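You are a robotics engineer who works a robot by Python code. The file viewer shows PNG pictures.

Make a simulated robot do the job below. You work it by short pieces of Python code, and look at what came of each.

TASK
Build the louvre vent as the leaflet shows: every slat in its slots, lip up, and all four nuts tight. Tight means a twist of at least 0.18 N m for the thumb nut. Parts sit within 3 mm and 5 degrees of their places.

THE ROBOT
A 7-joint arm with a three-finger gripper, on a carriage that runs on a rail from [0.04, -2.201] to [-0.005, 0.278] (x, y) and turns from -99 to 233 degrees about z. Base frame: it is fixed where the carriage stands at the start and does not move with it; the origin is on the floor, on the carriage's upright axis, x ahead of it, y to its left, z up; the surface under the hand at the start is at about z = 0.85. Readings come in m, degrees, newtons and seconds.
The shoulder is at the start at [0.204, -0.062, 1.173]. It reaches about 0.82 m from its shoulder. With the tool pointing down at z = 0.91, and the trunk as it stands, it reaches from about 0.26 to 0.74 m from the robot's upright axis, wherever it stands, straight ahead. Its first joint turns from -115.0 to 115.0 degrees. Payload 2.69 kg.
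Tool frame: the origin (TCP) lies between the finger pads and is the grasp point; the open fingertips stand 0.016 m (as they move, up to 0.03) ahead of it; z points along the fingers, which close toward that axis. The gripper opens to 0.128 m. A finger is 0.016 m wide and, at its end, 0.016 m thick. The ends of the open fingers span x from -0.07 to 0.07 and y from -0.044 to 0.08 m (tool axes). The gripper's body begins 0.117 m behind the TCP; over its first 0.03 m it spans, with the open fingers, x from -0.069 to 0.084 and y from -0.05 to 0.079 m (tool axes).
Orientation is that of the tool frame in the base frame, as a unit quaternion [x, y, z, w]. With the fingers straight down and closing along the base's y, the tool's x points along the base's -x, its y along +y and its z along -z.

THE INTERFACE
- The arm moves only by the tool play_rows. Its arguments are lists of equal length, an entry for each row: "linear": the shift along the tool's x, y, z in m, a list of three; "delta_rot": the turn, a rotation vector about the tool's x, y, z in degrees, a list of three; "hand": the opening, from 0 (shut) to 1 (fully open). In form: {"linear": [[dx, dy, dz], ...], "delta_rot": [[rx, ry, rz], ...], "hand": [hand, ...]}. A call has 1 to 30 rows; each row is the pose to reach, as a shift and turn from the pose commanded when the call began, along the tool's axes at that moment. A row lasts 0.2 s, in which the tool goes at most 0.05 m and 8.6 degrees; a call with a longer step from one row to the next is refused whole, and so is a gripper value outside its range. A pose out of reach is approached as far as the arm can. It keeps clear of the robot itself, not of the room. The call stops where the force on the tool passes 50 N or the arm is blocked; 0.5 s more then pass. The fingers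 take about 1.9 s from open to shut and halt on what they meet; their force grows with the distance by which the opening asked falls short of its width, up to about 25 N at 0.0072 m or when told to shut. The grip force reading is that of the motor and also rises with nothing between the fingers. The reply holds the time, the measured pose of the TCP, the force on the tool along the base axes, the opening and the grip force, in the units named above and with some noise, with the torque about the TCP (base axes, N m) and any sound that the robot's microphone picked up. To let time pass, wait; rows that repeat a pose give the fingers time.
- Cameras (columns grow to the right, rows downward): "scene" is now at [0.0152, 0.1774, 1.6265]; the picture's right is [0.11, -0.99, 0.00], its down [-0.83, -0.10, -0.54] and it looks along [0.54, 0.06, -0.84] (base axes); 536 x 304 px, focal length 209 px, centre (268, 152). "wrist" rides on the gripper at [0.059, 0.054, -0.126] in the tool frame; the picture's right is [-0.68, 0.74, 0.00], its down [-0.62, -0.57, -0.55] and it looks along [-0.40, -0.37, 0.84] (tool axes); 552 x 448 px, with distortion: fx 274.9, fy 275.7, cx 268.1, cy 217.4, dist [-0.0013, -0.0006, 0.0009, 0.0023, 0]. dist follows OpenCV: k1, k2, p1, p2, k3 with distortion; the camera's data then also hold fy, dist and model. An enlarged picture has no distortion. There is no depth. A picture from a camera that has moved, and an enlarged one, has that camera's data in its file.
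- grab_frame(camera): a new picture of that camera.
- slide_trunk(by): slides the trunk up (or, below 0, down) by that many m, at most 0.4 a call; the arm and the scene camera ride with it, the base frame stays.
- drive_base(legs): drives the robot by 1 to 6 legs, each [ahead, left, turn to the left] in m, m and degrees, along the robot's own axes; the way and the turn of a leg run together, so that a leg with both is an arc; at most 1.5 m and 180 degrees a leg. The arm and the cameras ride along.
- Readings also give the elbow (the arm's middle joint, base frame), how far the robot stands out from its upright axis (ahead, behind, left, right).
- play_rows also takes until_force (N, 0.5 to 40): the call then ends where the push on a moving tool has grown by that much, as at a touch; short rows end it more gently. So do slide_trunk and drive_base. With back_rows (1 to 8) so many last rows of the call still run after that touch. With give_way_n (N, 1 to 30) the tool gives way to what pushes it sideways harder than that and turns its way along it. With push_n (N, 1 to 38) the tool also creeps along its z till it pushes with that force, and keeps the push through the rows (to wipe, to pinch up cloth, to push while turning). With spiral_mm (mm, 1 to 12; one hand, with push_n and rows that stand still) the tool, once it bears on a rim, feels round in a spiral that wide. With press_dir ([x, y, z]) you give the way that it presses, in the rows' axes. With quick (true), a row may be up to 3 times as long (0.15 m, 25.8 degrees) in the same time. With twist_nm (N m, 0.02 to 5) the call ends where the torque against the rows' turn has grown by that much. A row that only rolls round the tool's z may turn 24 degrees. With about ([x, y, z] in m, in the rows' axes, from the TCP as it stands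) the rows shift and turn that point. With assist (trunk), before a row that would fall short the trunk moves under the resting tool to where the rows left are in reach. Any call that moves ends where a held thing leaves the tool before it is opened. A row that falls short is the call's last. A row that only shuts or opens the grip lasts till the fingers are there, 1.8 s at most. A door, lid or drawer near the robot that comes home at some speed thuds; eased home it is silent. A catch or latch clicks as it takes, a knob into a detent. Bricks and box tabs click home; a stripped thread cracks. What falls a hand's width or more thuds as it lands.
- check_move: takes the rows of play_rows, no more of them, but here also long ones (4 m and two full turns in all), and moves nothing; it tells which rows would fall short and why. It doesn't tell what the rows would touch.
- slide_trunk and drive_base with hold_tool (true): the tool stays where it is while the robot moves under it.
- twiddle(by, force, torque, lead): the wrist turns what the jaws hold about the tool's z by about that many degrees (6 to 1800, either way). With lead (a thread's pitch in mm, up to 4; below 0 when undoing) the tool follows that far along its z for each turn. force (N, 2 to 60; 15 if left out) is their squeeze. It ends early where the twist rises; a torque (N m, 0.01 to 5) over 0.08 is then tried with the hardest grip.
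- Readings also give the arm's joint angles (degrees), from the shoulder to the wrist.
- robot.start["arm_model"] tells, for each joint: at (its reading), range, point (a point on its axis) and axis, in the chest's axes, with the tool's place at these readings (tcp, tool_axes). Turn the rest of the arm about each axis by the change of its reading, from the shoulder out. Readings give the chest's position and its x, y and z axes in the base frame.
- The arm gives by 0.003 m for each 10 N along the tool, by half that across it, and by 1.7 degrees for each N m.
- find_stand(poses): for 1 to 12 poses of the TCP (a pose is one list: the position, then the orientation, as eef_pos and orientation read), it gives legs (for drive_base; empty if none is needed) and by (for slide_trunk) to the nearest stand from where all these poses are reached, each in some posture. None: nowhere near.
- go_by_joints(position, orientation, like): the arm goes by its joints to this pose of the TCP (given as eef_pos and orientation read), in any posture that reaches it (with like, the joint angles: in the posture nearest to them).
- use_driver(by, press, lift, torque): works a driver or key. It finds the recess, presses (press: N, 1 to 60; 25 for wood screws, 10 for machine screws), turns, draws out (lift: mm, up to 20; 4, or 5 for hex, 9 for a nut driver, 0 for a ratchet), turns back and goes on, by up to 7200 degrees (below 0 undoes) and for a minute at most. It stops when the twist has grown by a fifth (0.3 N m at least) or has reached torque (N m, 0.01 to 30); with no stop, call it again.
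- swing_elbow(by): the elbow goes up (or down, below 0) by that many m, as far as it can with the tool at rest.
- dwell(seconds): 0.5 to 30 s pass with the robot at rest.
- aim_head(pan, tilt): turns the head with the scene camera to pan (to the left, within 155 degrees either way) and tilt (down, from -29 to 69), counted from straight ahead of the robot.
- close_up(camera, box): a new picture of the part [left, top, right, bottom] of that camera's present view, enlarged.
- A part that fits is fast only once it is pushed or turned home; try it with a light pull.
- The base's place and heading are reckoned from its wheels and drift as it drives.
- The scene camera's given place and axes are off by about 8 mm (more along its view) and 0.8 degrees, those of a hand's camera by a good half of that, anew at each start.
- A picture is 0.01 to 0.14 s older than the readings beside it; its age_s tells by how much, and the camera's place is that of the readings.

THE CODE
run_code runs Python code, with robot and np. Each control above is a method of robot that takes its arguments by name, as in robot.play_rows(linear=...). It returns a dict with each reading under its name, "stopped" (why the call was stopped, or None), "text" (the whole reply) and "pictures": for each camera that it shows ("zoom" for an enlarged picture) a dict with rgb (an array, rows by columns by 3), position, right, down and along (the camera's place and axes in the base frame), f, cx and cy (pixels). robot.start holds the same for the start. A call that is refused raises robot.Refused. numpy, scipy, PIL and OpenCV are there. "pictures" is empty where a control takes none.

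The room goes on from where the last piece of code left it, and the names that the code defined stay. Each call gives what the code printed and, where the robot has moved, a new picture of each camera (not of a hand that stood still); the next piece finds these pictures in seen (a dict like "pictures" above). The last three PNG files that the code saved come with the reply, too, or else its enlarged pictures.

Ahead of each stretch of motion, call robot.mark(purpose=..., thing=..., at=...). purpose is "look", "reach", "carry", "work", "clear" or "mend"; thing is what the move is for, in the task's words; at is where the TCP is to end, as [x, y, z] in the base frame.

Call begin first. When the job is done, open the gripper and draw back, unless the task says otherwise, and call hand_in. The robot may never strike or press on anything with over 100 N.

Request:
begin()

```text
The code runs in /workdir/runs/start0.
time_s: 0.0
eef_pos: [0.5186, 0.0409, 1.1471]
orientation: [0.0, 1.0, 0.001, 0.0]
ft_force: [0.5, 0.3, -0.7]
wrist_torque: [0.02, -0.02, 0.02]
grip_width: 0.1282
grasp_force: 0.1
joint angles: [23.4, -41.7, 12.8, 94.8, -24.9, 85.9, -6.6]
elbow: [0.2983, -0.0293, 1.4647]
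trunk travel left (down, up): [-0.81, 0.18]
robot x, y, heading: [0.0014, -0.0043, -0.1]
stands out: [0.598, 0.219, 0.491, 2.413]
chest position: [-0.0004, -0.0003, 1.1926]
chest axes: [[1.0, 0.0, 0.0], [0.0, 1.0, 0.0], [0.0, 0.0, 1.0]]
head pan, tilt: [6.5, 57.0]
at 0 s; pictures: scene, wrist
```

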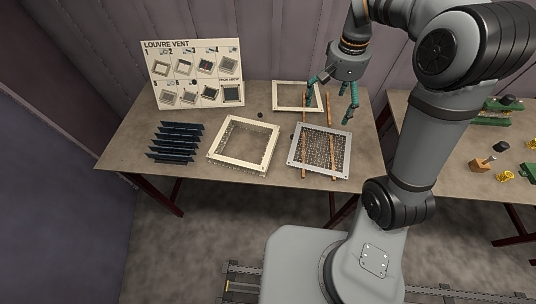

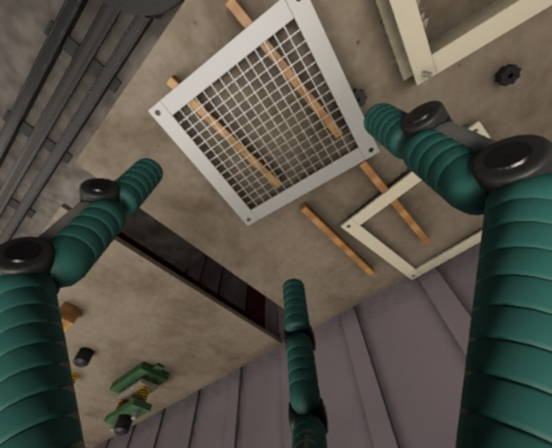

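```python
import numpy as np
from PIL import Image
print(robot.start.keys())
print(robot.start['arm_model'])
r=robot.close_up(camera='scene',box=[135,30,255,118])
print(r['text'])
Image.fromarray(r['pictures']['zoom']['rgb']).save('a.png')
r=robot.close_up(camera='scene',box=[135,105,290,185])
Image.fromarray(r['pictures']['zoom']['rgb']).save('b.png')
r=robot.close_up(camera='scene',box=[245,70,385,190])
Image.fromarray(r['pictures']['zoom']['rgb']).save('c.png')
print({k:v for k,v in r['pictures']['zoom'].items() if k!='rgb'}, r['pictures']['zoom']['rgb'].shape)
```

```text
dict_keys(['stopped', 'text', 'time_s', 'eef_pos', 'orientation', 'ft_force', 'wrist_torque', 'grip_width', 'grasp_force', 'joint angles', 'elbow', 'trunk travel left (down, up)', 'robot x, y, heading', 'stands out', 'chest position', 'chest axes', 'head pan, tilt', 'pictures', 'arm_model'])
{'at': [23.39, -41.67, 12.82, 94.84, -24.94, 85.91, -6.65], 'range': [[-112.0, 112.0], [-135.0, 135.0], [-18.0, 155.0], [2.0, 147.0], [-164.0, 164.0], [-164.0, 164.0], [-172.0, 172.0]], 'point': [[0.06, 0.0, -0.1], [0.2041, -0.0623, -0.02], [0.2041, -0.0623, 0.0], [0.2971, -0.0316, 0.2723], [0.3747, -0.0059, 0.2831], [0.5181, 0.0415, 0.235], [0.5181, 0.0415, 0.165]], 'axis': [[0.0, 0.0, -1.0], [0.0, 0.0, -1.0], [-0.3138, 0.9495, 0.0], [-0.3138, 0.9495, 0.0], [0.9048, 0.299, -0.3033], [0.101, 0.8603, -0.4996], [0.0002, 0.0006, -1.0]], 'slides': [False, False, False, False, False, False, False], 'tcp': [0.5182, 0.0416, -0.045], 'tool_axes': [[-1.0, 0.0008, -0.0002], [0.0008, 1.0, 0.0006], [0.0002, 0.0006, -1.0]]}
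3.46 times; it has an f, cx and cy of its own
{'position': array([0.0152, 0.1774, 1.6265]), 'right': array([ 0.1135, -0.9935,  0.    ]), 'down': array([-0.8331, -0.0952, -0.5449]), 'along': array([ 0.5414,  0.0618, -0.8385]), 'f': 528.8, 'cx': 148.9, 'cy': 207.7, 'age_s': 0.021} (304, 536, 3)
at 0 s; pictures: a.png, b.png, c.png
```

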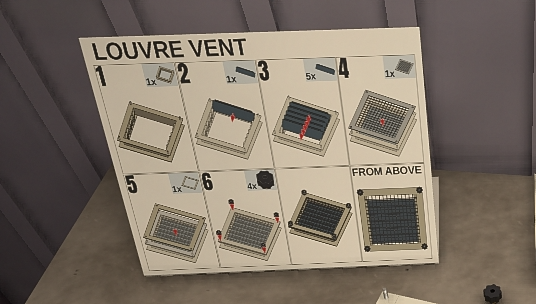

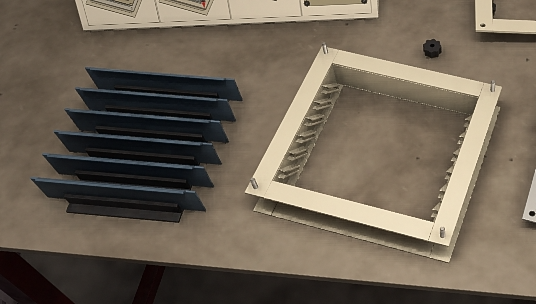

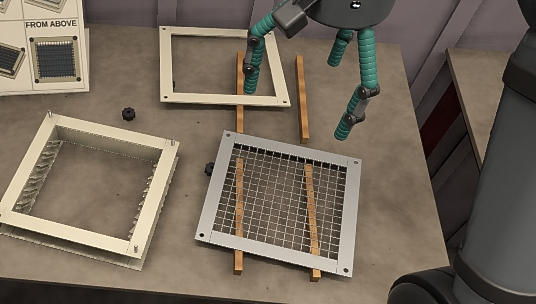

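```python
def zoom(cam,box,name=None,scale=1):
    r=robot.close_up(camera=cam,box=list(box))
    p=r['pictures']['zoom']
    if name:
        im=Image.fromarray(p['rgb'])
        if scale!=1: im=im.resize((int(im.width*scale),int(im.height*scale)),Image.LANCZOS)
        im.save(name)
    return p
zoom('scene',[147,46,200,80],'a.png',2)
zoom('scene',[192,46,245,80],'b.png',2)
zoom('scene',[155,78,208,112],'c.png',2)
```

```text
at 0 s; pictures: a.png, b.png, c.png
```

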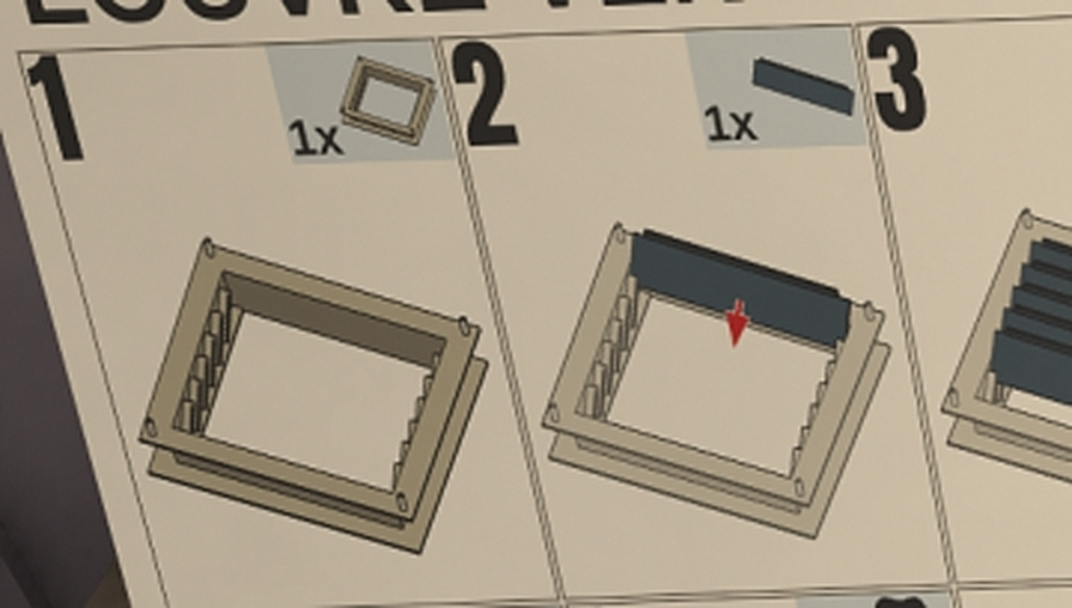

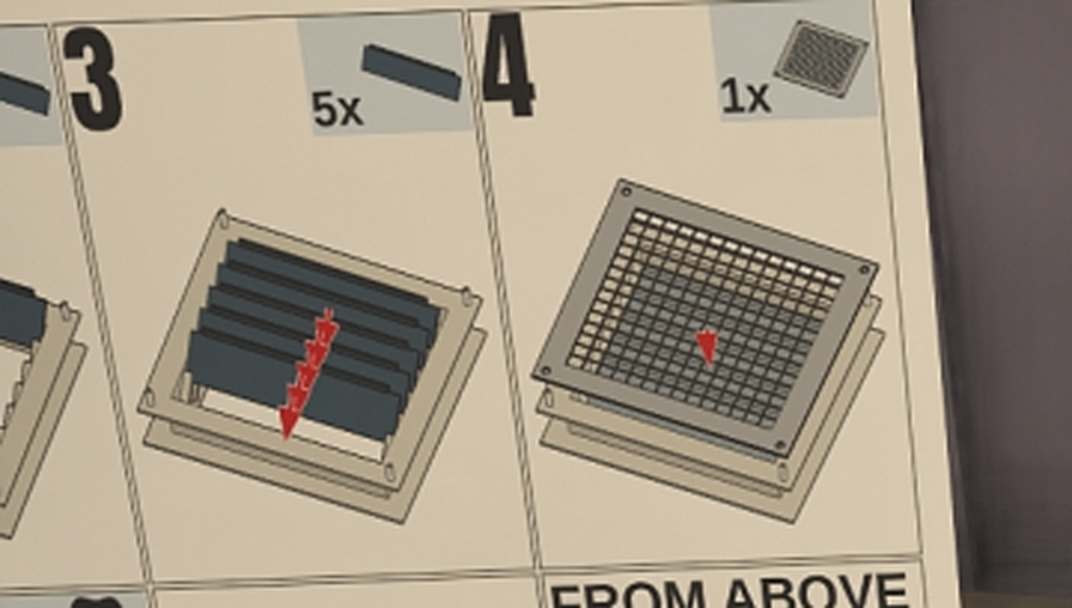

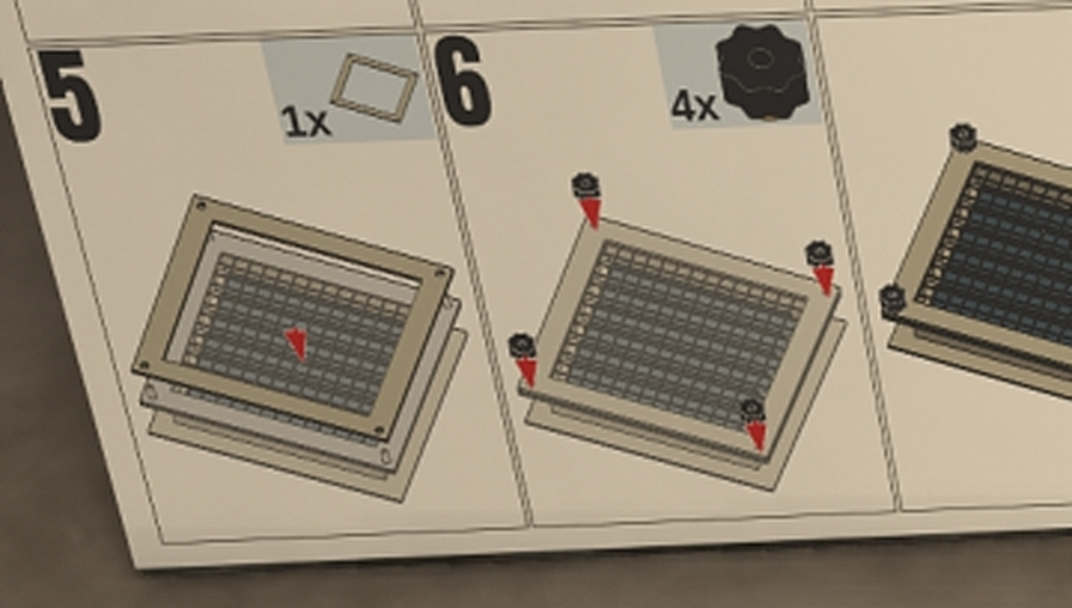

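```python
zoom('scene',[195,76,248,110],'a.png',2)
zoom('scene',[140,115,215,170],'b.png',2)
zoom('scene',[200,110,290,180],'c.png',2)
```

```text
at 0 s; pictures: a.png, b.png, c.png
```

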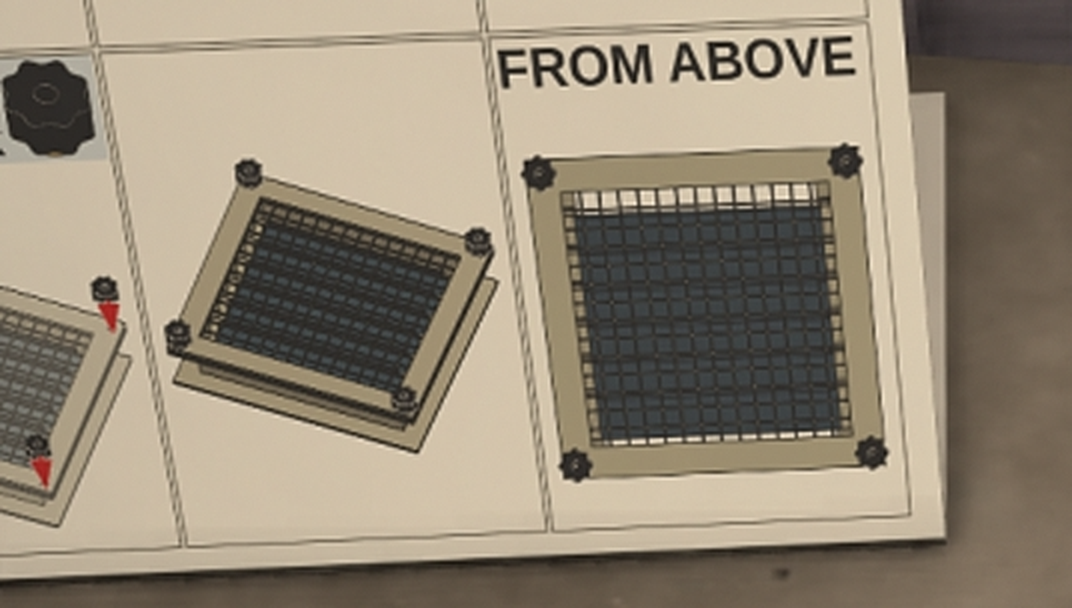

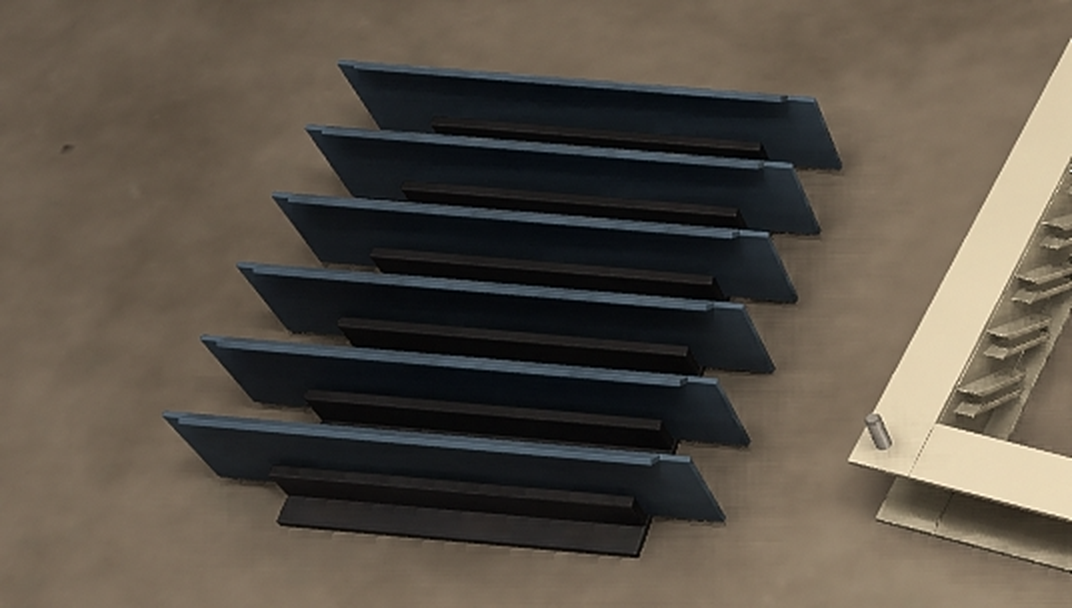

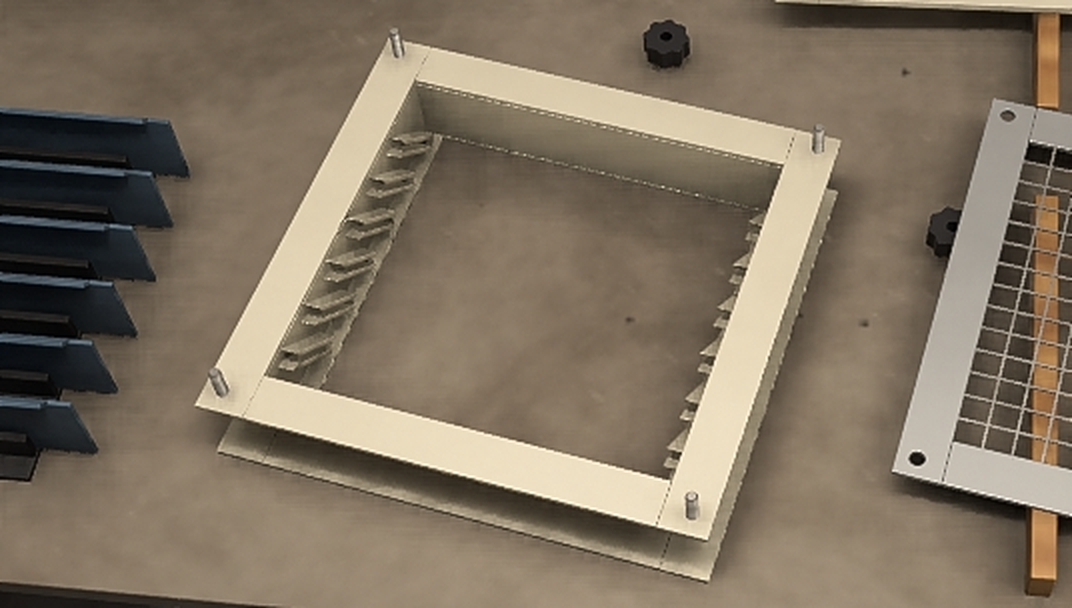

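```python
zoom('scene',[255,72,345,125],'a.png',2)
zoom('scene',[275,115,365,185],'b.png',2)
zoom('wrist',[320,0,552,190],'c.png',2)
```

```text
at 0 s; pictures: a.png, b.png, c.png
```

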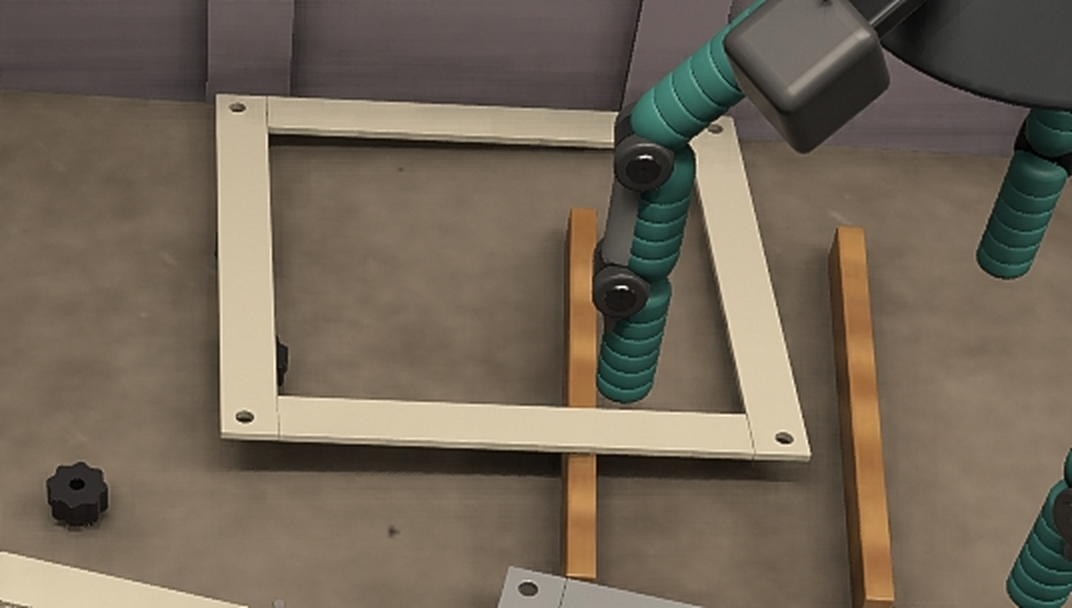

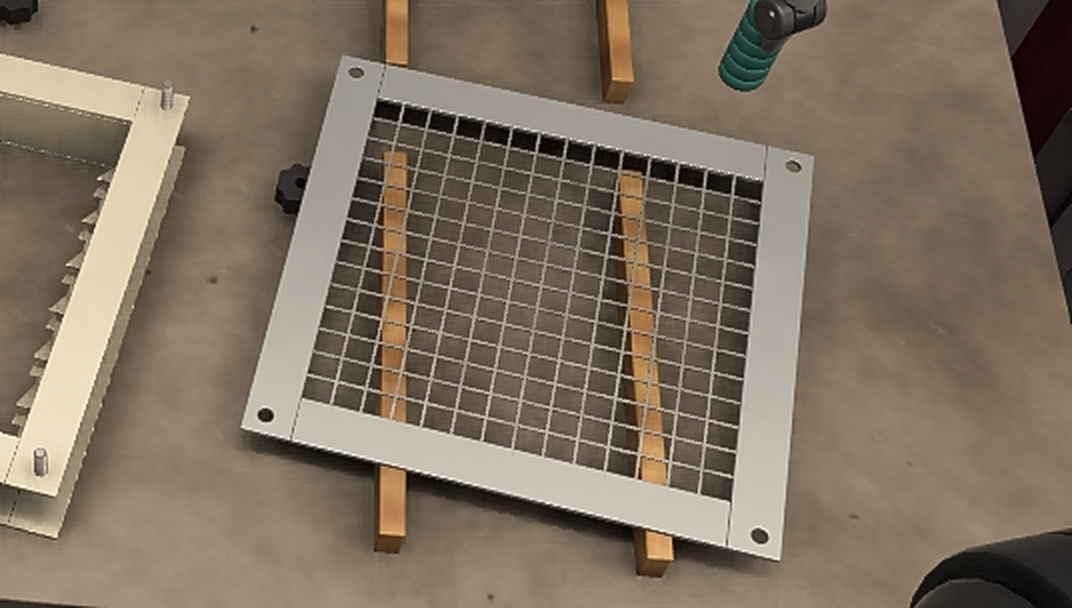

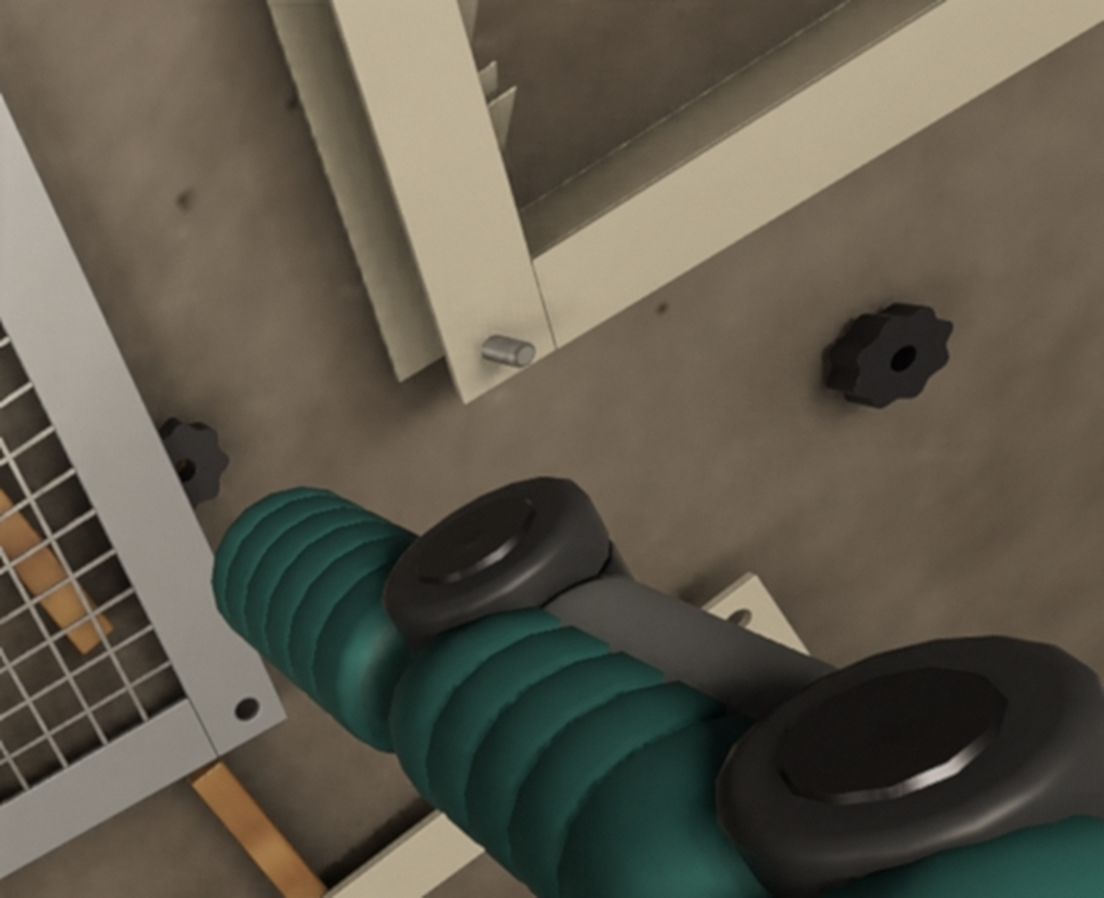

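```python
import cv2, pickle
from scipy.spatial.transform import Rotation as Rot
from scipy.optimize import least_squares
np.set_printoptions(precision=4,suppress=True,linewidth=150)
def ray(p,u,v):
    d=p['along']+p['right']*(u-p['cx'])/p['f']+p['down']*(v-p['cy'])/p.get('fy',p['f'])
    return np.array(p['position']),d/np.linalg.norm(d)
def bp(p,u,v,z):
    o,d=ray(p,u,v); return o+d*(z-o[2])/d[2]
def proj(p,X):
    X=np.atleast_2d(X)-p['position']
    zz=X@p['along']
    return np.c_[p['cx']+p['f']*(X@p['right'])/zz,p['cy']+p.get('fy',p['f'])*(X@p['down'])/zz]
def tri(rays):
    A=np.zeros((3,3));b=np.zeros(3)
    for o,d in rays:
        M=np.eye(3)-np.outer(d,d);A+=M;b+=M@o
    X=np.linalg.solve(A,b)
    return X,[np.linalg.norm(np.cross(X-o,d)) for o,d in rays]
S0=robot.start['pictures']['scene'];W0=robot.start['pictures']['wrist']
print({k:v for k,v in W0.items() if k!='rgb'})
pH=zoom('scene',[200,110,290,180]); pS=zoom('scene',[140,115,215,170]); pC=zoom('scene',[255,72,345,125]); pM=zoom('scene',[275,115,365,185]); pW=zoom('wrist',[320,0,552,190])
def h(u,v): return ((u+.5)/2-.5,(v+.5)/2-.5)
print('corner',tri([ray(pH,*h(841,140)),ray(pW,*h(466,403))]))
print('lowcorner',tri([ray(pH,*h(838,190)),ray(pW,*h(400,381))]))
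print('stud',tri([ray(pH,*h(818,128)),ray(pW,*h(526,354))]))
print('nut',tri([ray(pH,*h(666,37)),ray(pW,*h(903,357))]))
print('meshhole',tri([ray(pM,*h(356,72)),ray(pW,*h(246,709))]))
print('coverhole',tri([ray(pC,*h(244,416)),ray(pW,*h(738,619))]))
for n,uv in dict(FL=(392,40),FR=(841,140),NR=(708,540),NL=(195,405)).items(): print(n,bp(pH,*h(*uv),0.895))
for n,uv in dict(NR=(709,581),NL=(217,452)).items(): print('low',n,bp(pH,*h(*uv),0.85))
for uv in [(165,412),(691,457),(339,61),(817,98)]: print('slat top',bp(pS,*h(*uv),0.895))
for uv in [(217,476),(725,520),(842,168)]: print('slat bot',bp(pS,*h(*uv),0.853))
for uv in [(356,72),(793,166),(760,536),(265,414)]: print('mesh',bp(pM,*h(*uv),0.868))
for uv in [(237,107),(715,129),(784,438),(244,416)]: print('cover',bp(pC,*h(*uv),0.868))
```

```text
{'position': array([0.4592, 0.0973, 1.2725]), 'right': array([ 0.677 ,  0.736 , -0.0008]), 'down': array([ 0.6157, -0.5657,  0.5485]), 'along': array([ 0.4033, -0.3718, -0.8361]), 'f': 274.9, 'cx': 268.1, 'cy': 217.4, 'fy': 275.7, 'dist': array([-0.0013, -0.0006,  0.0009,  0.0023,  0.    ]), 'model': 'radial', 'age_s': 0.046}
corner (array([0.6098, 0.1923, 0.9231]), [np.float64(4.621444362793532e-05), np.float64(4.621444362800962e-05)])
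lowcorner (array([0.6096, 0.1921, 0.8835]), [np.float64(0.00035432747307551223), np.float64(0.0003543274730754141)])
stud (array([0.6036, 0.2036, 0.9375]), [np.float64(0.0003953716581126935), np.float64(0.00039537165811282036)])
nut (array([0.6922, 0.2916, 0.8941]), [np.float64(0.003405186896977527), np.float64(0.003405186896977389)])
meshhole (array([0.6443, 0.1106, 0.9145]), [np.float64(0.002133955623078426), np.float64(0.002133955623078432)])
coverhole (array([0.7127, 0.225 , 0.9208]), [np.float64(0.0032606909094681793), np.float64(0.0032606909094683727)])
FL [0.6762 0.4416 0.895 ]
FR [0.6335 0.1928 0.895 ]
NR [0.3923 0.2333 0.895 ]
NL [0.4361 0.4839 0.895 ]
low NR [0.3939 0.2336 0.85  ]
low NL [0.4365 0.4844 0.85  ]
slat top [0.4276 0.7461 0.895 ]
slat top [0.4307 0.5424 0.895 ]
slat top [0.6036 0.75   0.895 ]
slat top [0.6066 0.5452 0.895 ]
slat bot [0.4249 0.7455 0.853 ]
slat bot [0.4281 0.5413 0.853 ]
slat bot [0.6035 0.5446 0.853 ]
mesh [0.6841 0.1043 0.868 ]
mesh [ 0.645  -0.1273  0.868 ]
mesh [ 0.4229 -0.0909  0.868 ]
mesh [0.4621 0.1409 0.868 ]
cover [0.9743 0.254  0.868 ]
cover [0.9843 0.0241 0.868 ]
cover [ 0.7825 -0.0036  0.868 ]
cover [0.769  0.2307 0.868 ]
at 0 s; pictures: 016_zoom.png, 017_zoom.png, 018_zoom.png
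```

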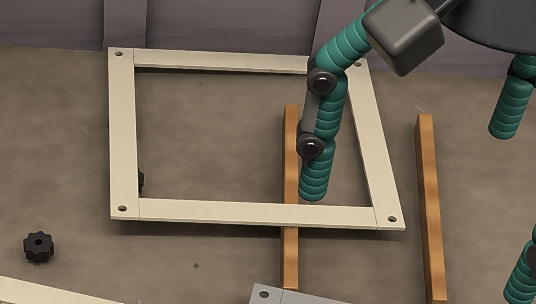

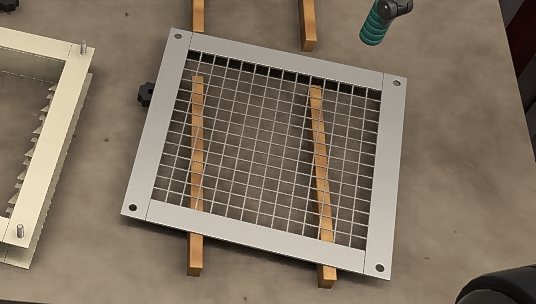

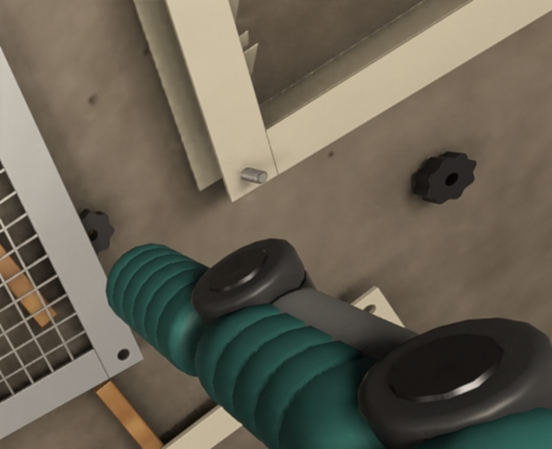

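```python
def Rz(a): return Rot.from_euler('z',a,degrees=True).as_matrix()
def Ry(a): return Rot.from_euler('y',a,degrees=True).as_matrix()
def Rx(a): return Rot.from_euler('x',a,degrees=True).as_matrix()
RD=np.array([[-1,0,0],[0,1,0],[0,0,-1.]])
def quat(R): return Rot.from_matrix(R).as_quat().tolist()
def P7(p,R): return [float(x) for x in p]+quat(R)
for yaw in (-90,90):
    Rp=Rz(yaw)@RD
    Ri=Rz(-10)@Ry(-45)@Rp
    print(Ri[:,2])
    poses=[P7((0.43,0.645,0.905),Rp),P7((0.605,0.645,0.905),Rp),P7((0.605,0.645,0.98),Rp),P7((0.45,0.352,0.895),Ri),P7((0.41,0.36,0.94),Ri),P7((0.59,0.33,0.895),Ri)]
    r=robot.find_stand(poses=poses);print(r['text'])
print(robot.start['text'])
zoom('wrist',[0,120,200,300],'a.png',1)
zoom('scene',[295,55,375,130],'b.png',2)
```

```text
[ 0.6964 -0.1228 -0.7071]
legs: None
by: None
[ 0.6964 -0.1228 -0.7071]
legs: None
by: None
time_s: 0.0
eef_pos: [0.5186, 0.0409, 1.1471]
orientation: [0.0, 1.0, 0.001, 0.0]
ft_force: [0.5, 0.3, -0.7]
wrist_torque: [0.02, -0.02, 0.02]
grip_width: 0.1282
grasp_force: 0.1
joint angles: [23.4, -41.7, 12.8, 94.8, -24.9, 85.9, -6.6]
elbow: [0.2983, -0.0293, 1.4647]
trunk travel left (down, up): [-0.81, 0.18]
robot x, y, heading: [0.0014, -0.0043, -0.1]
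stands out: [0.598, 0.219, 0.491, 2.413]
chest position: [-0.0004, -0.0003, 1.1926]
chest axes: [[1.0, 0.0, 0.0], [0.0, 1.0, 0.0], [0.0, 0.0, 1.0]]
head pan, tilt: [6.5, 57.0]
at 0 s; pictures: scene, wrist, a.png, b.png
```

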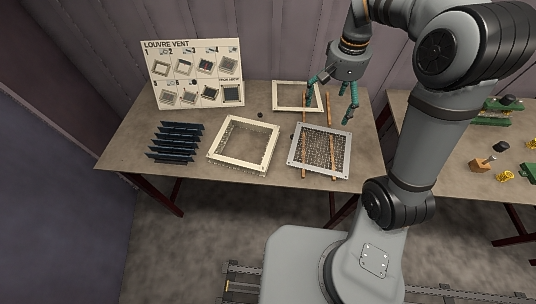

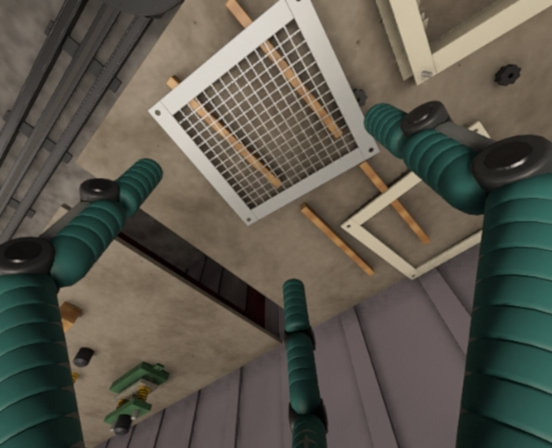

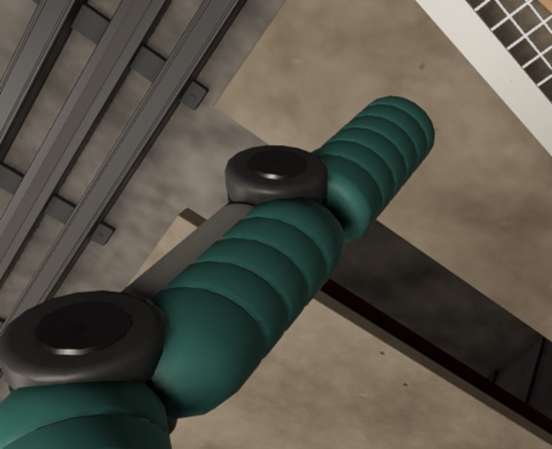

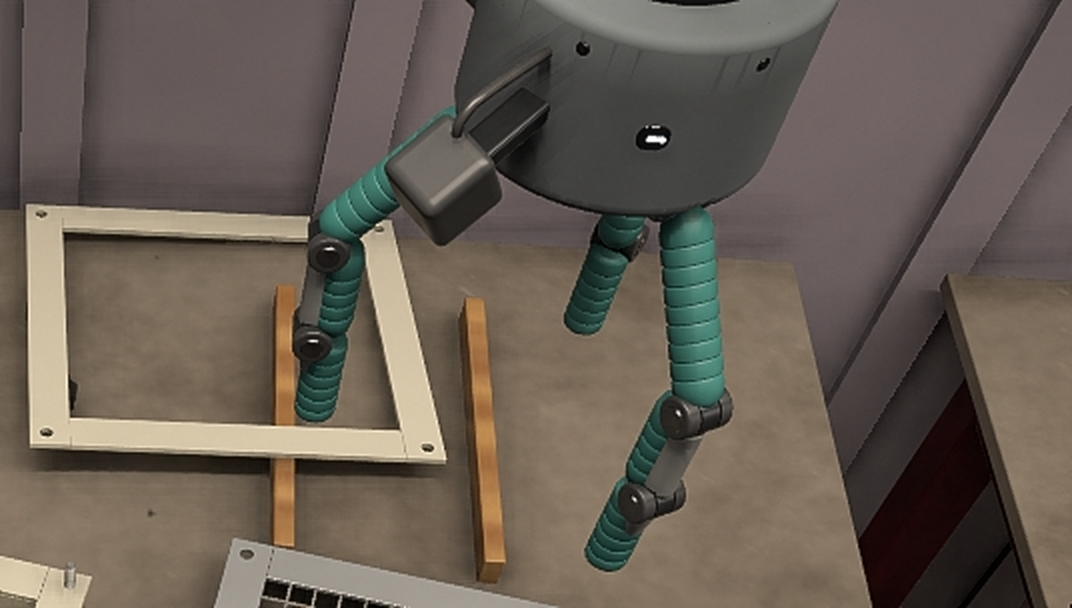

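```python
AM=robot.start['arm_model']
q0=np.array(AM['at']);RNG=np.array(AM['range']);PT=np.array(AM['point']);AX=np.array(AM['axis']);AX/=np.linalg.norm(AX,axis=1)[:,None]
T0=np.eye(4);T0[:3,:3]=np.array(AM['tool_axes']).T;T0[:3,3]=AM['tcp']
def fk(q,pts=False):
    T=np.eye(4);out=[]
    for i in range(7):
        R=Rot.from_rotvec(AX[i]*np.radians(q[i]-q0[i])).as_matrix()
        A=np.eye(4);A[:3,:3]=R;A[:3,3]=PT[i]-R@PT[i]
        out.append(T[:3,:3]@PT[i]+T[:3,3])
        T=T@A
    T=T@T0
    return (T,np.array(out)) if pts else T
def ik(p,R,chest,head,qi):
    Rc=Rz(head);pl=Rc.T@(np.array(p)-chest);Rl=Rc.T@R
    def f(q):
        T=fk(q)
        return np.r_[(T[:3,3]-pl)*1000,Rot.from_matrix(T[:3,:3]@Rl.T).as_rotvec()*200,(q-qi)*0.003]
    s=least_squares(f,np.clip(qi,RNG[:,0]+1,RNG[:,1]-1),bounds=(RNG[:,0],RNG[:,1]))
    return s.x,np.linalg.norm(s.fun[:6])
for yaw in (-90,90):
    Rp=Rz(yaw)@RD
    Ri=Rz(-10)@Ry(-45)@Rp
    poses=[P7((0.43,0.645,0.905),Rp),P7((0.605,0.645,0.905),Rp),P7((0.605,0.645,0.98),Rp),P7((0.45,0.352,0.895),Ri),P7((0.41,0.36,0.94),Ri),P7((0.59,0.33,0.895),Ri)]
    for P in poses:
        r=robot.find_stand(poses=[P]);
        q,e=ik(P[:3],Rot.from_quat(P[3:]).as_matrix(),np.array([0,0.27,1.1926]),0,q0)
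        print(yaw,P[:3],r['legs'],r['by'],q.round(0),round(e,2))
    print(robot.find_stand(poses=poses[:3])['text'],robot.find_stand(poses=poses[3:])['text'])
```

```text
-90 [0.43, 0.645, 0.905] [[-0.005, 0.2757, 0.0], [0.0, 0.0, 15.0]] 0.0 [  2. -62.  54.  84. -13.  49. 138.] 0.0
-90 [0.605, 0.645, 0.905] [[-0.005, 0.2757, 0.0], [0.0, 0.0, 30.0]] 0.0 [-20. -19.  72.  42. -22.  78. 107.] 0.0
-90 [0.605, 0.645, 0.98] [[-0.005, 0.2757, 0.0], [0.0, 0.0, 30.0]] 0.1 [-22. -17.  65.  39. -27.  91. 102.] 0.0
-90 [0.45, 0.352, 0.895] [[-0.0003, 0.0175, 0.0]] -0.1 [  69. -131.   56.  123.   87.  -52.  102.] 0.0
-90 [0.41, 0.36, 0.94] [[-0.0012, 0.0682, 0.0]] 0.0 [  59. -133.   45.  134.   99.  -52.  102.] 0.0
-90 [0.59, 0.33, 0.895] [[-0.0012, 0.0682, 0.0]] 0.0 [  59. -101.   58.  111.   74.  -45.   88.] 0.0
legs: [[-0.005, 0.2757, 0.0], [0.0, 0.0, 60.0]]
by: 0.0 legs: [[-0.0012, 0.0682, 0.0]]
by: 0.0
90 [0.43, 0.645, 0.905] [[-0.005, 0.2757, 0.0], [0.0, 0.0, 15.0]] 0.0 [  1. -61.  53.  85. -13.  49. -42.] 0.0
90 [0.605, 0.645, 0.905] [[-0.005, 0.2757, 0.0], [0.0, 0.0, 30.0]] 0.0 [-19. -21.  72.  41. -22.  79. -73.] 0.0
90 [0.605, 0.645, 0.98] [[-0.005, 0.2757, 0.0], [0.0, 0.0, 30.0]] 0.1 [-21. -18.  65.  38. -27.  91. -78.] 0.0
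90 [0.45, 0.352, 0.895] [[-0.0003, 0.0175, 0.0]] -0.1 [  59. -124.   55.  129. -122.   54.   81.] 0.0
90 [0.41, 0.36, 0.94] [[-0.0012, 0.0682, 0.0]] 0.0 [  53. -129.   45.  137. -109.   53.   78.] 0.0
90 [0.59, 0.33, 0.895] [[-0.0012, 0.0682, 0.0]] 0.0 [  67. -108.   60.  105. -124.   43.   58.] 0.0
legs: [[-0.005, 0.2757, 0.0], [0.0, 0.0, 60.0]]
by: 0.0 legs: [[-0.0012, 0.0682, 0.0]]
by: 0.0
at 0 s; pictures: scene, wrist
```

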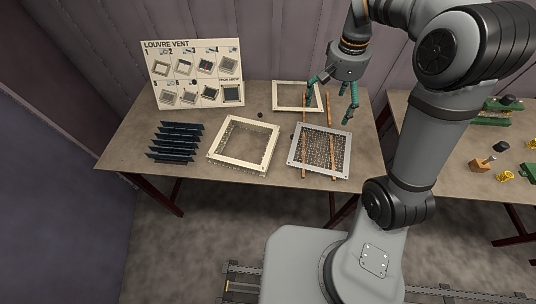

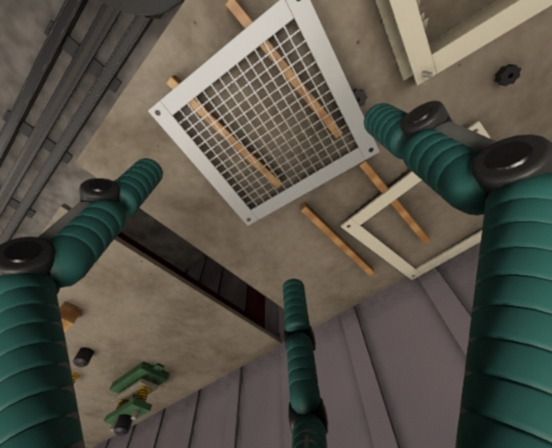

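```python
pL=zoom('scene',[205,116,255,160],'a.png',3)
pS2=zoom('scene',[170,135,205,168],'b.png',3)
pS3=zoom('scene',[140,135,175,168],'c.png',3)
print(pL['rgb'].shape,pL['f'])
```

```text
(304, 536, 3) 1442.2
at 0 s; pictures: a.png, b.png, c.png
```

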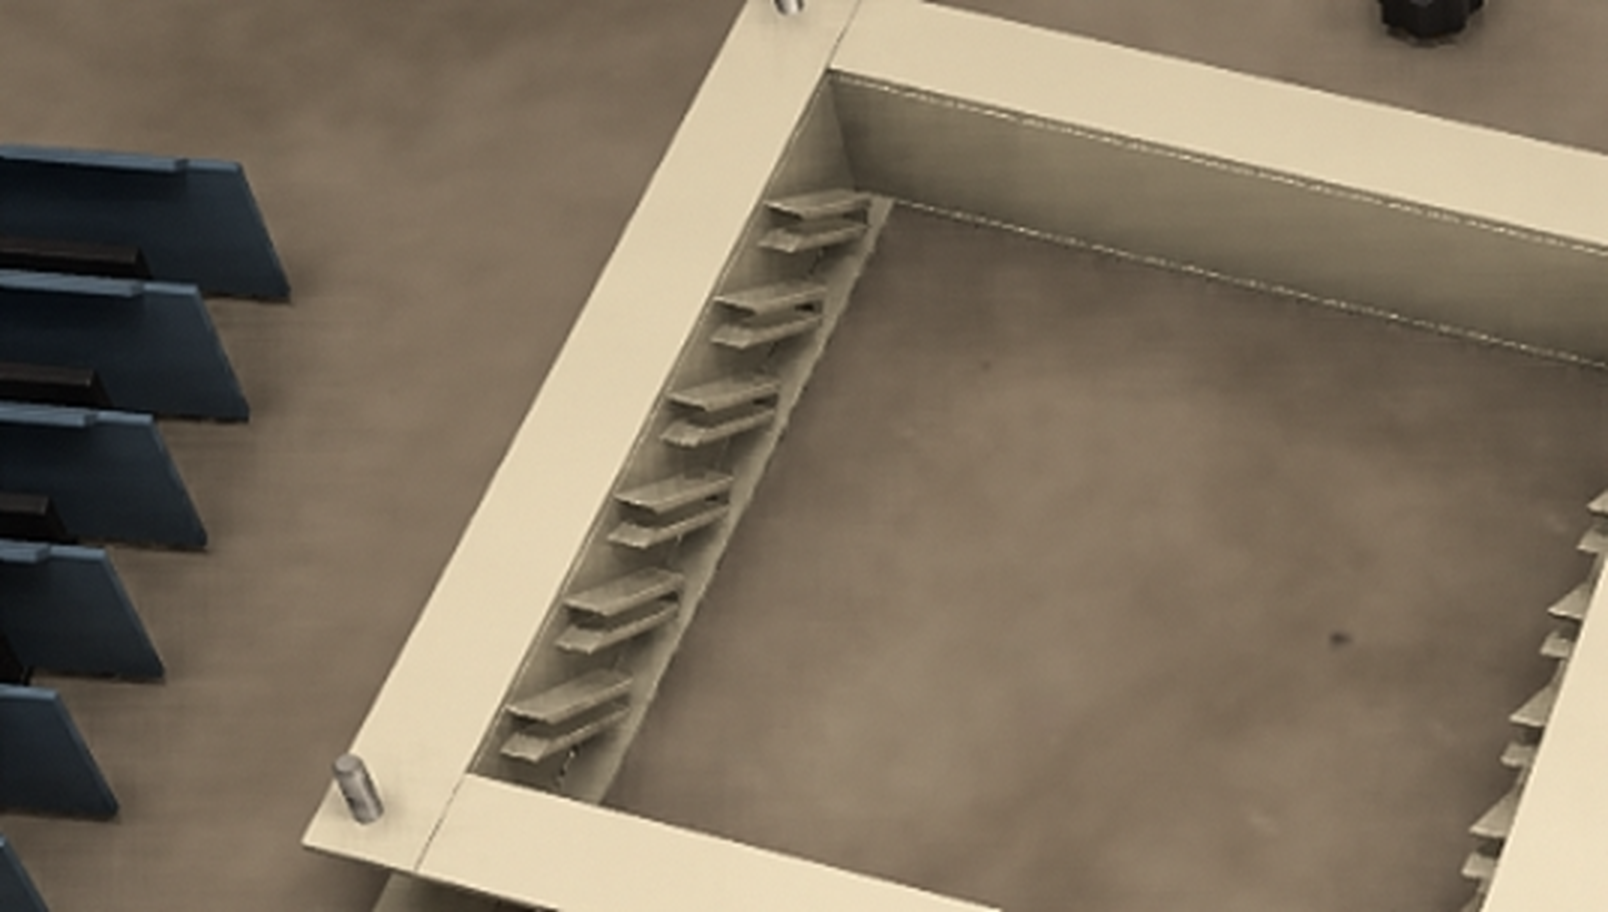

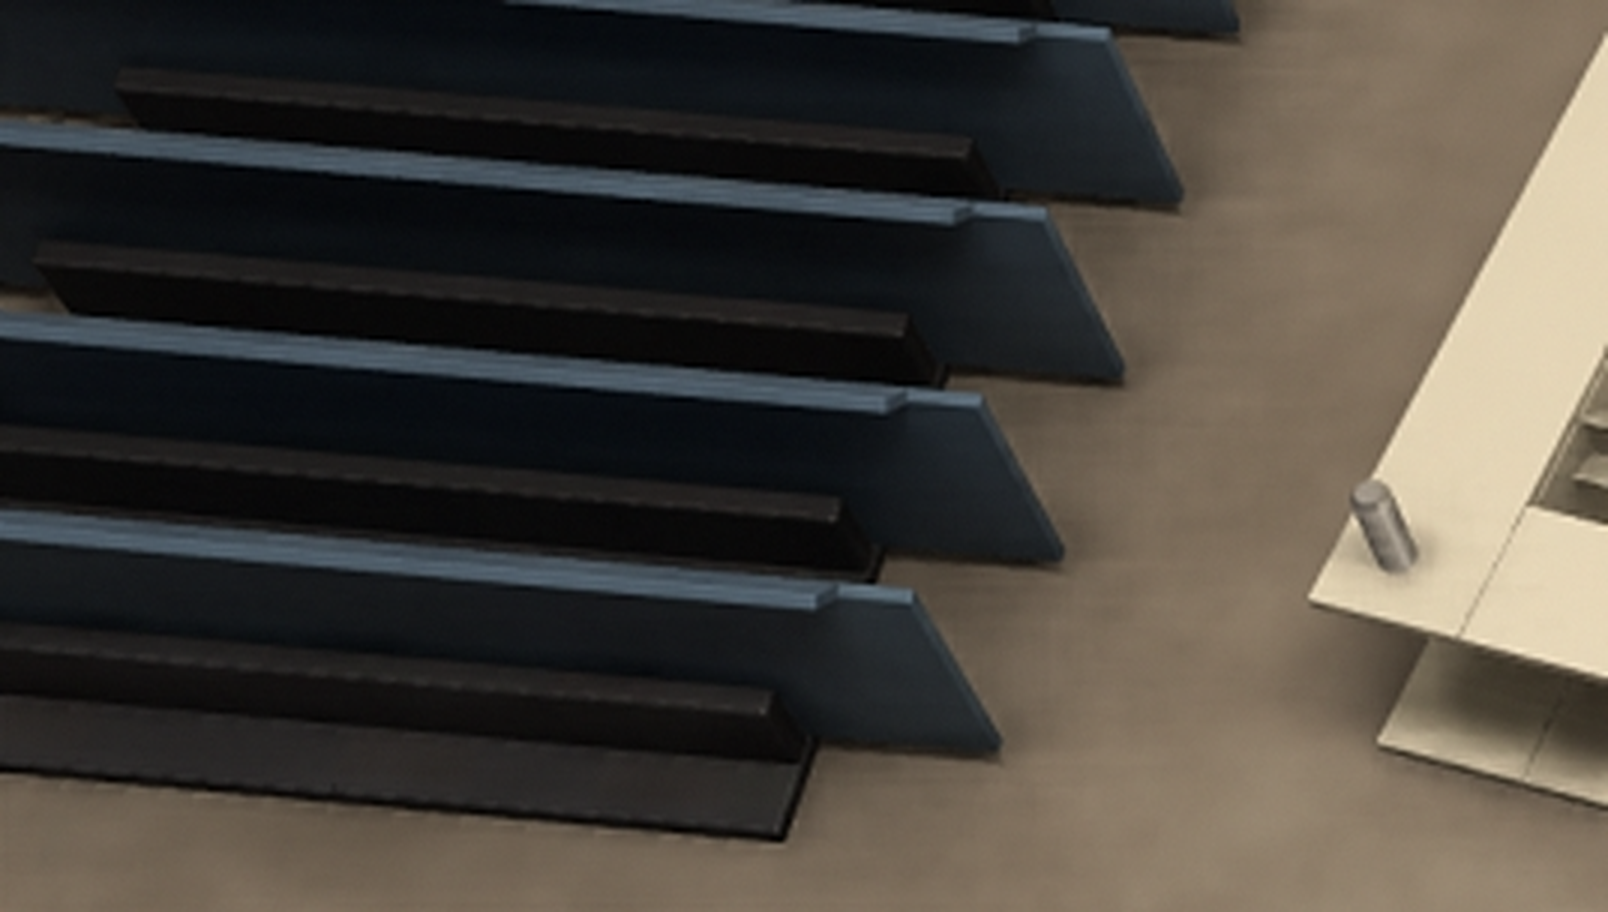

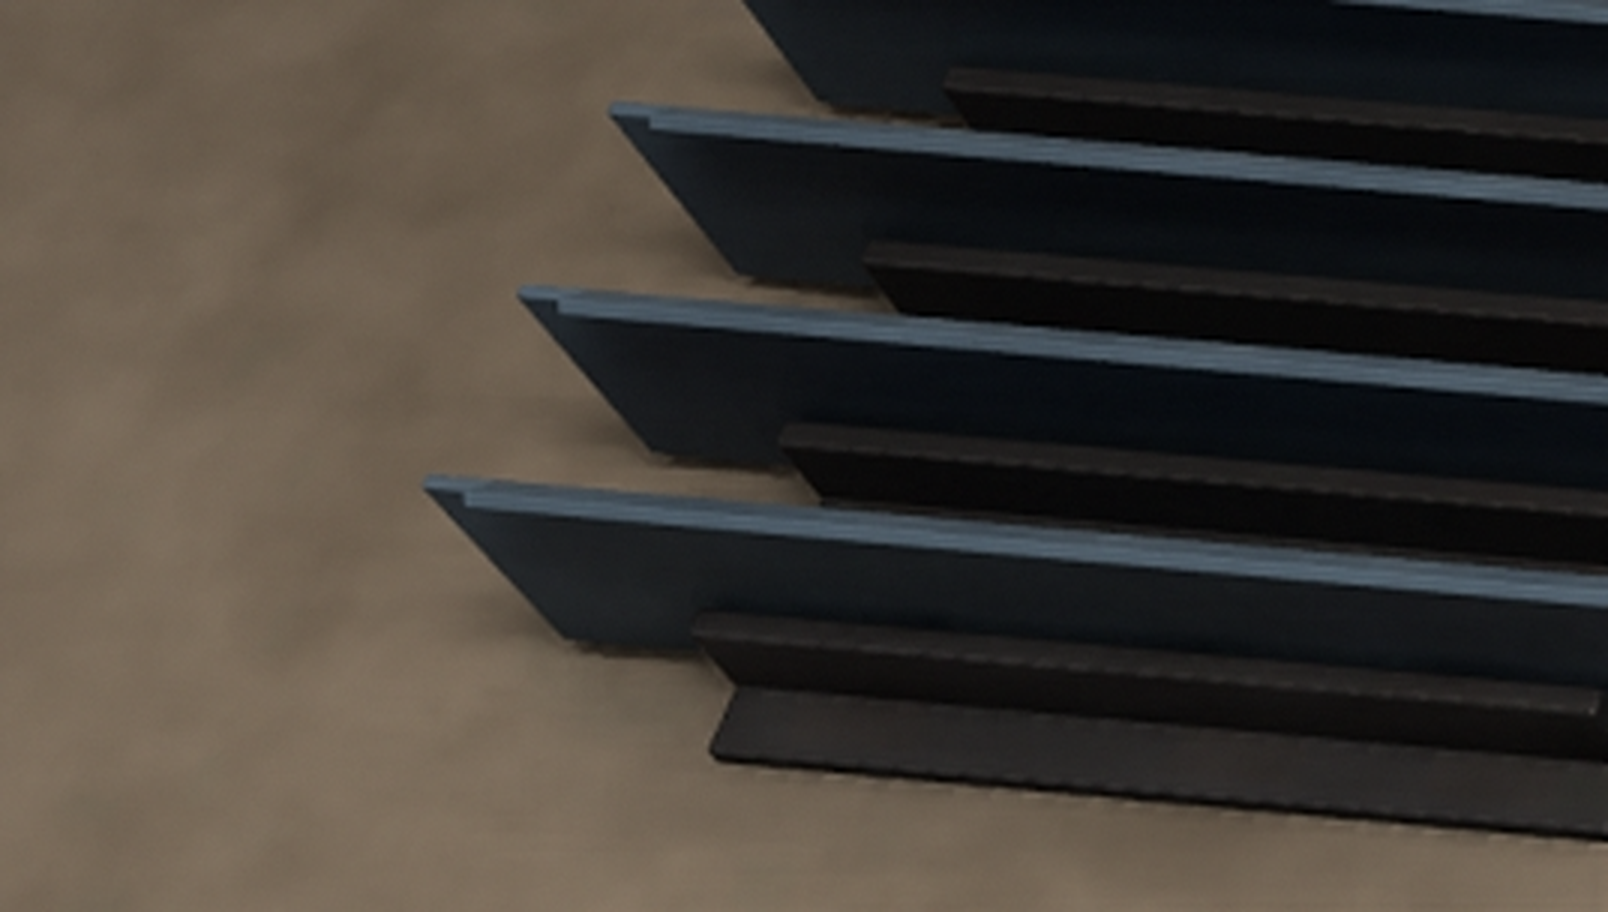

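```python
def h3(u,v): return ((u+.5)/3-.5,(v+.5)/3-.5)
zt=0.895
C=np.array([bp(pH,*h(*uv),zt) for uv in [(392,40),(841,140),(708,540),(195,405)]])
c=C.mean(0);ex=(C[0]+C[1]-C[2]-C[3]);ex/=np.linalg.norm(ex);ey=np.array([-ex[1],ex[0],0])
print(c,np.degrees(np.arctan2(ex[1],ex[0])),(C-c)@np.c_[ex,ey])
for uv in [(829,68),(468,772)]: print('inner',(bp(pL,*h3(*uv),zt)-c)@np.c_[ex,ey])
for uv in [(891,201),(598,802)]: print('ledge',(bp(pL,*h3(*uv),0.852)-c)@np.c_[ex,ey])
def bpy(p,u,v,Y):
    o,d=ray(p,u,v);t=(Y-(o-c)@ey)/(d@ey);X=o+t*d;return np.array([(X-c)@ex,X[2]])
for Y in (0.103,):
  for uv in [(506,713),(501,752),(563,606),(556,645),(614,499),(607,541),(667,400),(661,440),(715,299),(711,340),(765,205),(758,246)]: print('wallside',uv,bpy(pL,*h3(*uv),Y))
for Y in (0.096,):
  for uv in [(539,721),(532,762),(630,677),(627,716),(805,217),(795,253),(870,196),(866,233)]: print('free',uv,bpy(pL,*h3(*uv),Y))
for uv in [(913,590),(833,584),(815,609),(911,603)]: print(bp(pS2,*h3(*uv),0.895))
for uv in [(768,690),(770,712)]: print('rack',bp(pS2,*h3(*uv),0.865))
```

```text
[0.5345 0.3379 0.895 ] -9.761426025507163 [[ 0.122   0.1262]
 [ 0.1221 -0.1262]
 [-0.1224 -0.1272]
 [-0.1218  0.1272]]
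inner [0.0983 0.1025]
inner [-0.0973  0.1021]
ledge [0.0983 0.0939]
ledge [-0.0737  0.0931]
wallside (506, 713) [-0.0793  0.8901]
wallside (501, 752) [-0.085   0.8838]
wallside (563, 606) [-0.051   0.8892]
wallside (556, 645) [-0.0573  0.8837]
wallside (614, 499) [-0.0236  0.8909]
wallside (607, 541) [-0.0303  0.8847]
wallside (667, 400) [0.0044 0.89  ]
wallside (661, 440) [-0.0018  0.8837]
wallside (715, 299) [0.0318 0.8917]
wallside (711, 340) [0.0262 0.8842]
wallside (765, 205) [0.06  0.891]
wallside (758, 246) [0.0533 0.8847]
free (539, 721) [-0.0789  0.8895]
free (532, 762) [-0.0854  0.8837]
free (630, 677) [-0.0464  0.8592]
free (627, 716) [-0.0516  0.8516]
free (805, 217) [0.0637 0.885 ]
free (795, 253) [0.0563 0.8812]
free (870, 196) [0.0931 0.859 ]
free (866, 233) [0.0878 0.8518]
[0.4306 0.5427 0.895 ]
[0.4303 0.5549 0.895 ]
[0.4257 0.5562 0.895 ]
[0.4283 0.5423 0.895 ]
rack [0.4275 0.5742 0.865 ]
rack [0.4238 0.5726 0.865 ]
at 0 s; pictures: none, as the robot has not moved
```

```python
ST=dict(robot.start)
def pose(r=None):
    r=r or ST
    return np.array(r['eef_pos']),Rot.from_quat(r['orientation']).as_matrix()
def rows(poses,p0,R0):
    lin=[(R0.T@(np.array(p)-p0)).tolist() for p,R in poses]
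    rot=[np.degrees(Rot.from_matrix(R0.T@R).as_rotvec()).tolist() for p,R in poses]
    return lin,rot
def virt(poses,base,head,dz=0):
    Rc=Rz(head)
    return [(Rc.T@(np.array(p)-np.array([base[0],base[1],dz])),Rc.T@R) for p,R in poses]
def check(poses):
    p0,R0=pose()
    lin,rot=rows(poses,p0,R0)
    return robot.check_move(linear=lin,delta_rot=rot,hand=[0.3]*len(lin))
for yaw in (-90,90):
  for by,head in [(0.27,0),(0.27,15),(0.27,30),(0.23,15)]:
    Rp=Rz(yaw)@RD
    Ri=Rz(-10)@Ry(-45)@Rp
    poses=[((0.43,0.645,1.0),Rp),((0.43,0.645,0.905),Rp),((0.43,0.645,0.98),Rp),((0.39,0.365,0.96),Ri),((0.42,0.36,0.925),Ri),((0.39,0.365,0.98),Ri),((0.605,0.645,0.98),Rp),((0.605,0.645,0.905),Rp),((0.605,0.645,0.98),Rp),((0.53,0.34,0.96),Ri),((0.58,0.33,0.9),Ri)]
    r=check(virt(poses,(0,by),head))
    print(yaw,by,head,r['text'])
print(r.keys())
```

```text
-90 0.27 0 would fall short: row 4, 5, 6, 7, 10, 11 (row 4: joint 2, 7 at its end (1 is at the shoulder); short by 0.127 m and 22.0 degrees; another posture of the arm reaches the last pose; with assist the robot looks for a place from which the rows are in reach)
-90 0.27 15 would fall short: row 4, 5, 6, 7, 10, 11 (row 4: joint 2, 7 at its end (1 is at the shoulder); short by 0.127 m and 24.0 degrees; another posture of the arm reaches the last pose; with assist the robot looks for a place from which the rows are in reach)
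-90 0.27 30 would fall short: row 4, 5, 6, 7, 10, 11 (row 4: the arm would meet the robot's body; short by 0.117 m and 22.0 degrees; another posture of the arm reaches the last pose; with assist the robot looks for a place from which the rows are in reach)
-90 0.23 15 would fall short: row 4, 5, 6, 7, 10, 11 (row 4: joint 2, 7 at its end (1 is at the shoulder); short by 0.12 m and 21.0 degrees; another posture of the arm reaches the last pose; with assist the robot looks for a place from which the rows are in reach)
90 0.27 0 every row is in reach
90 0.27 15 every row is in reach
90 0.27 30 every row is in reach
90 0.23 15 every row is in reach
dict_keys(['stopped', 'text', 'every row is in reach', 'pictures'])
at 0 s; pictures: scene, wrist
```

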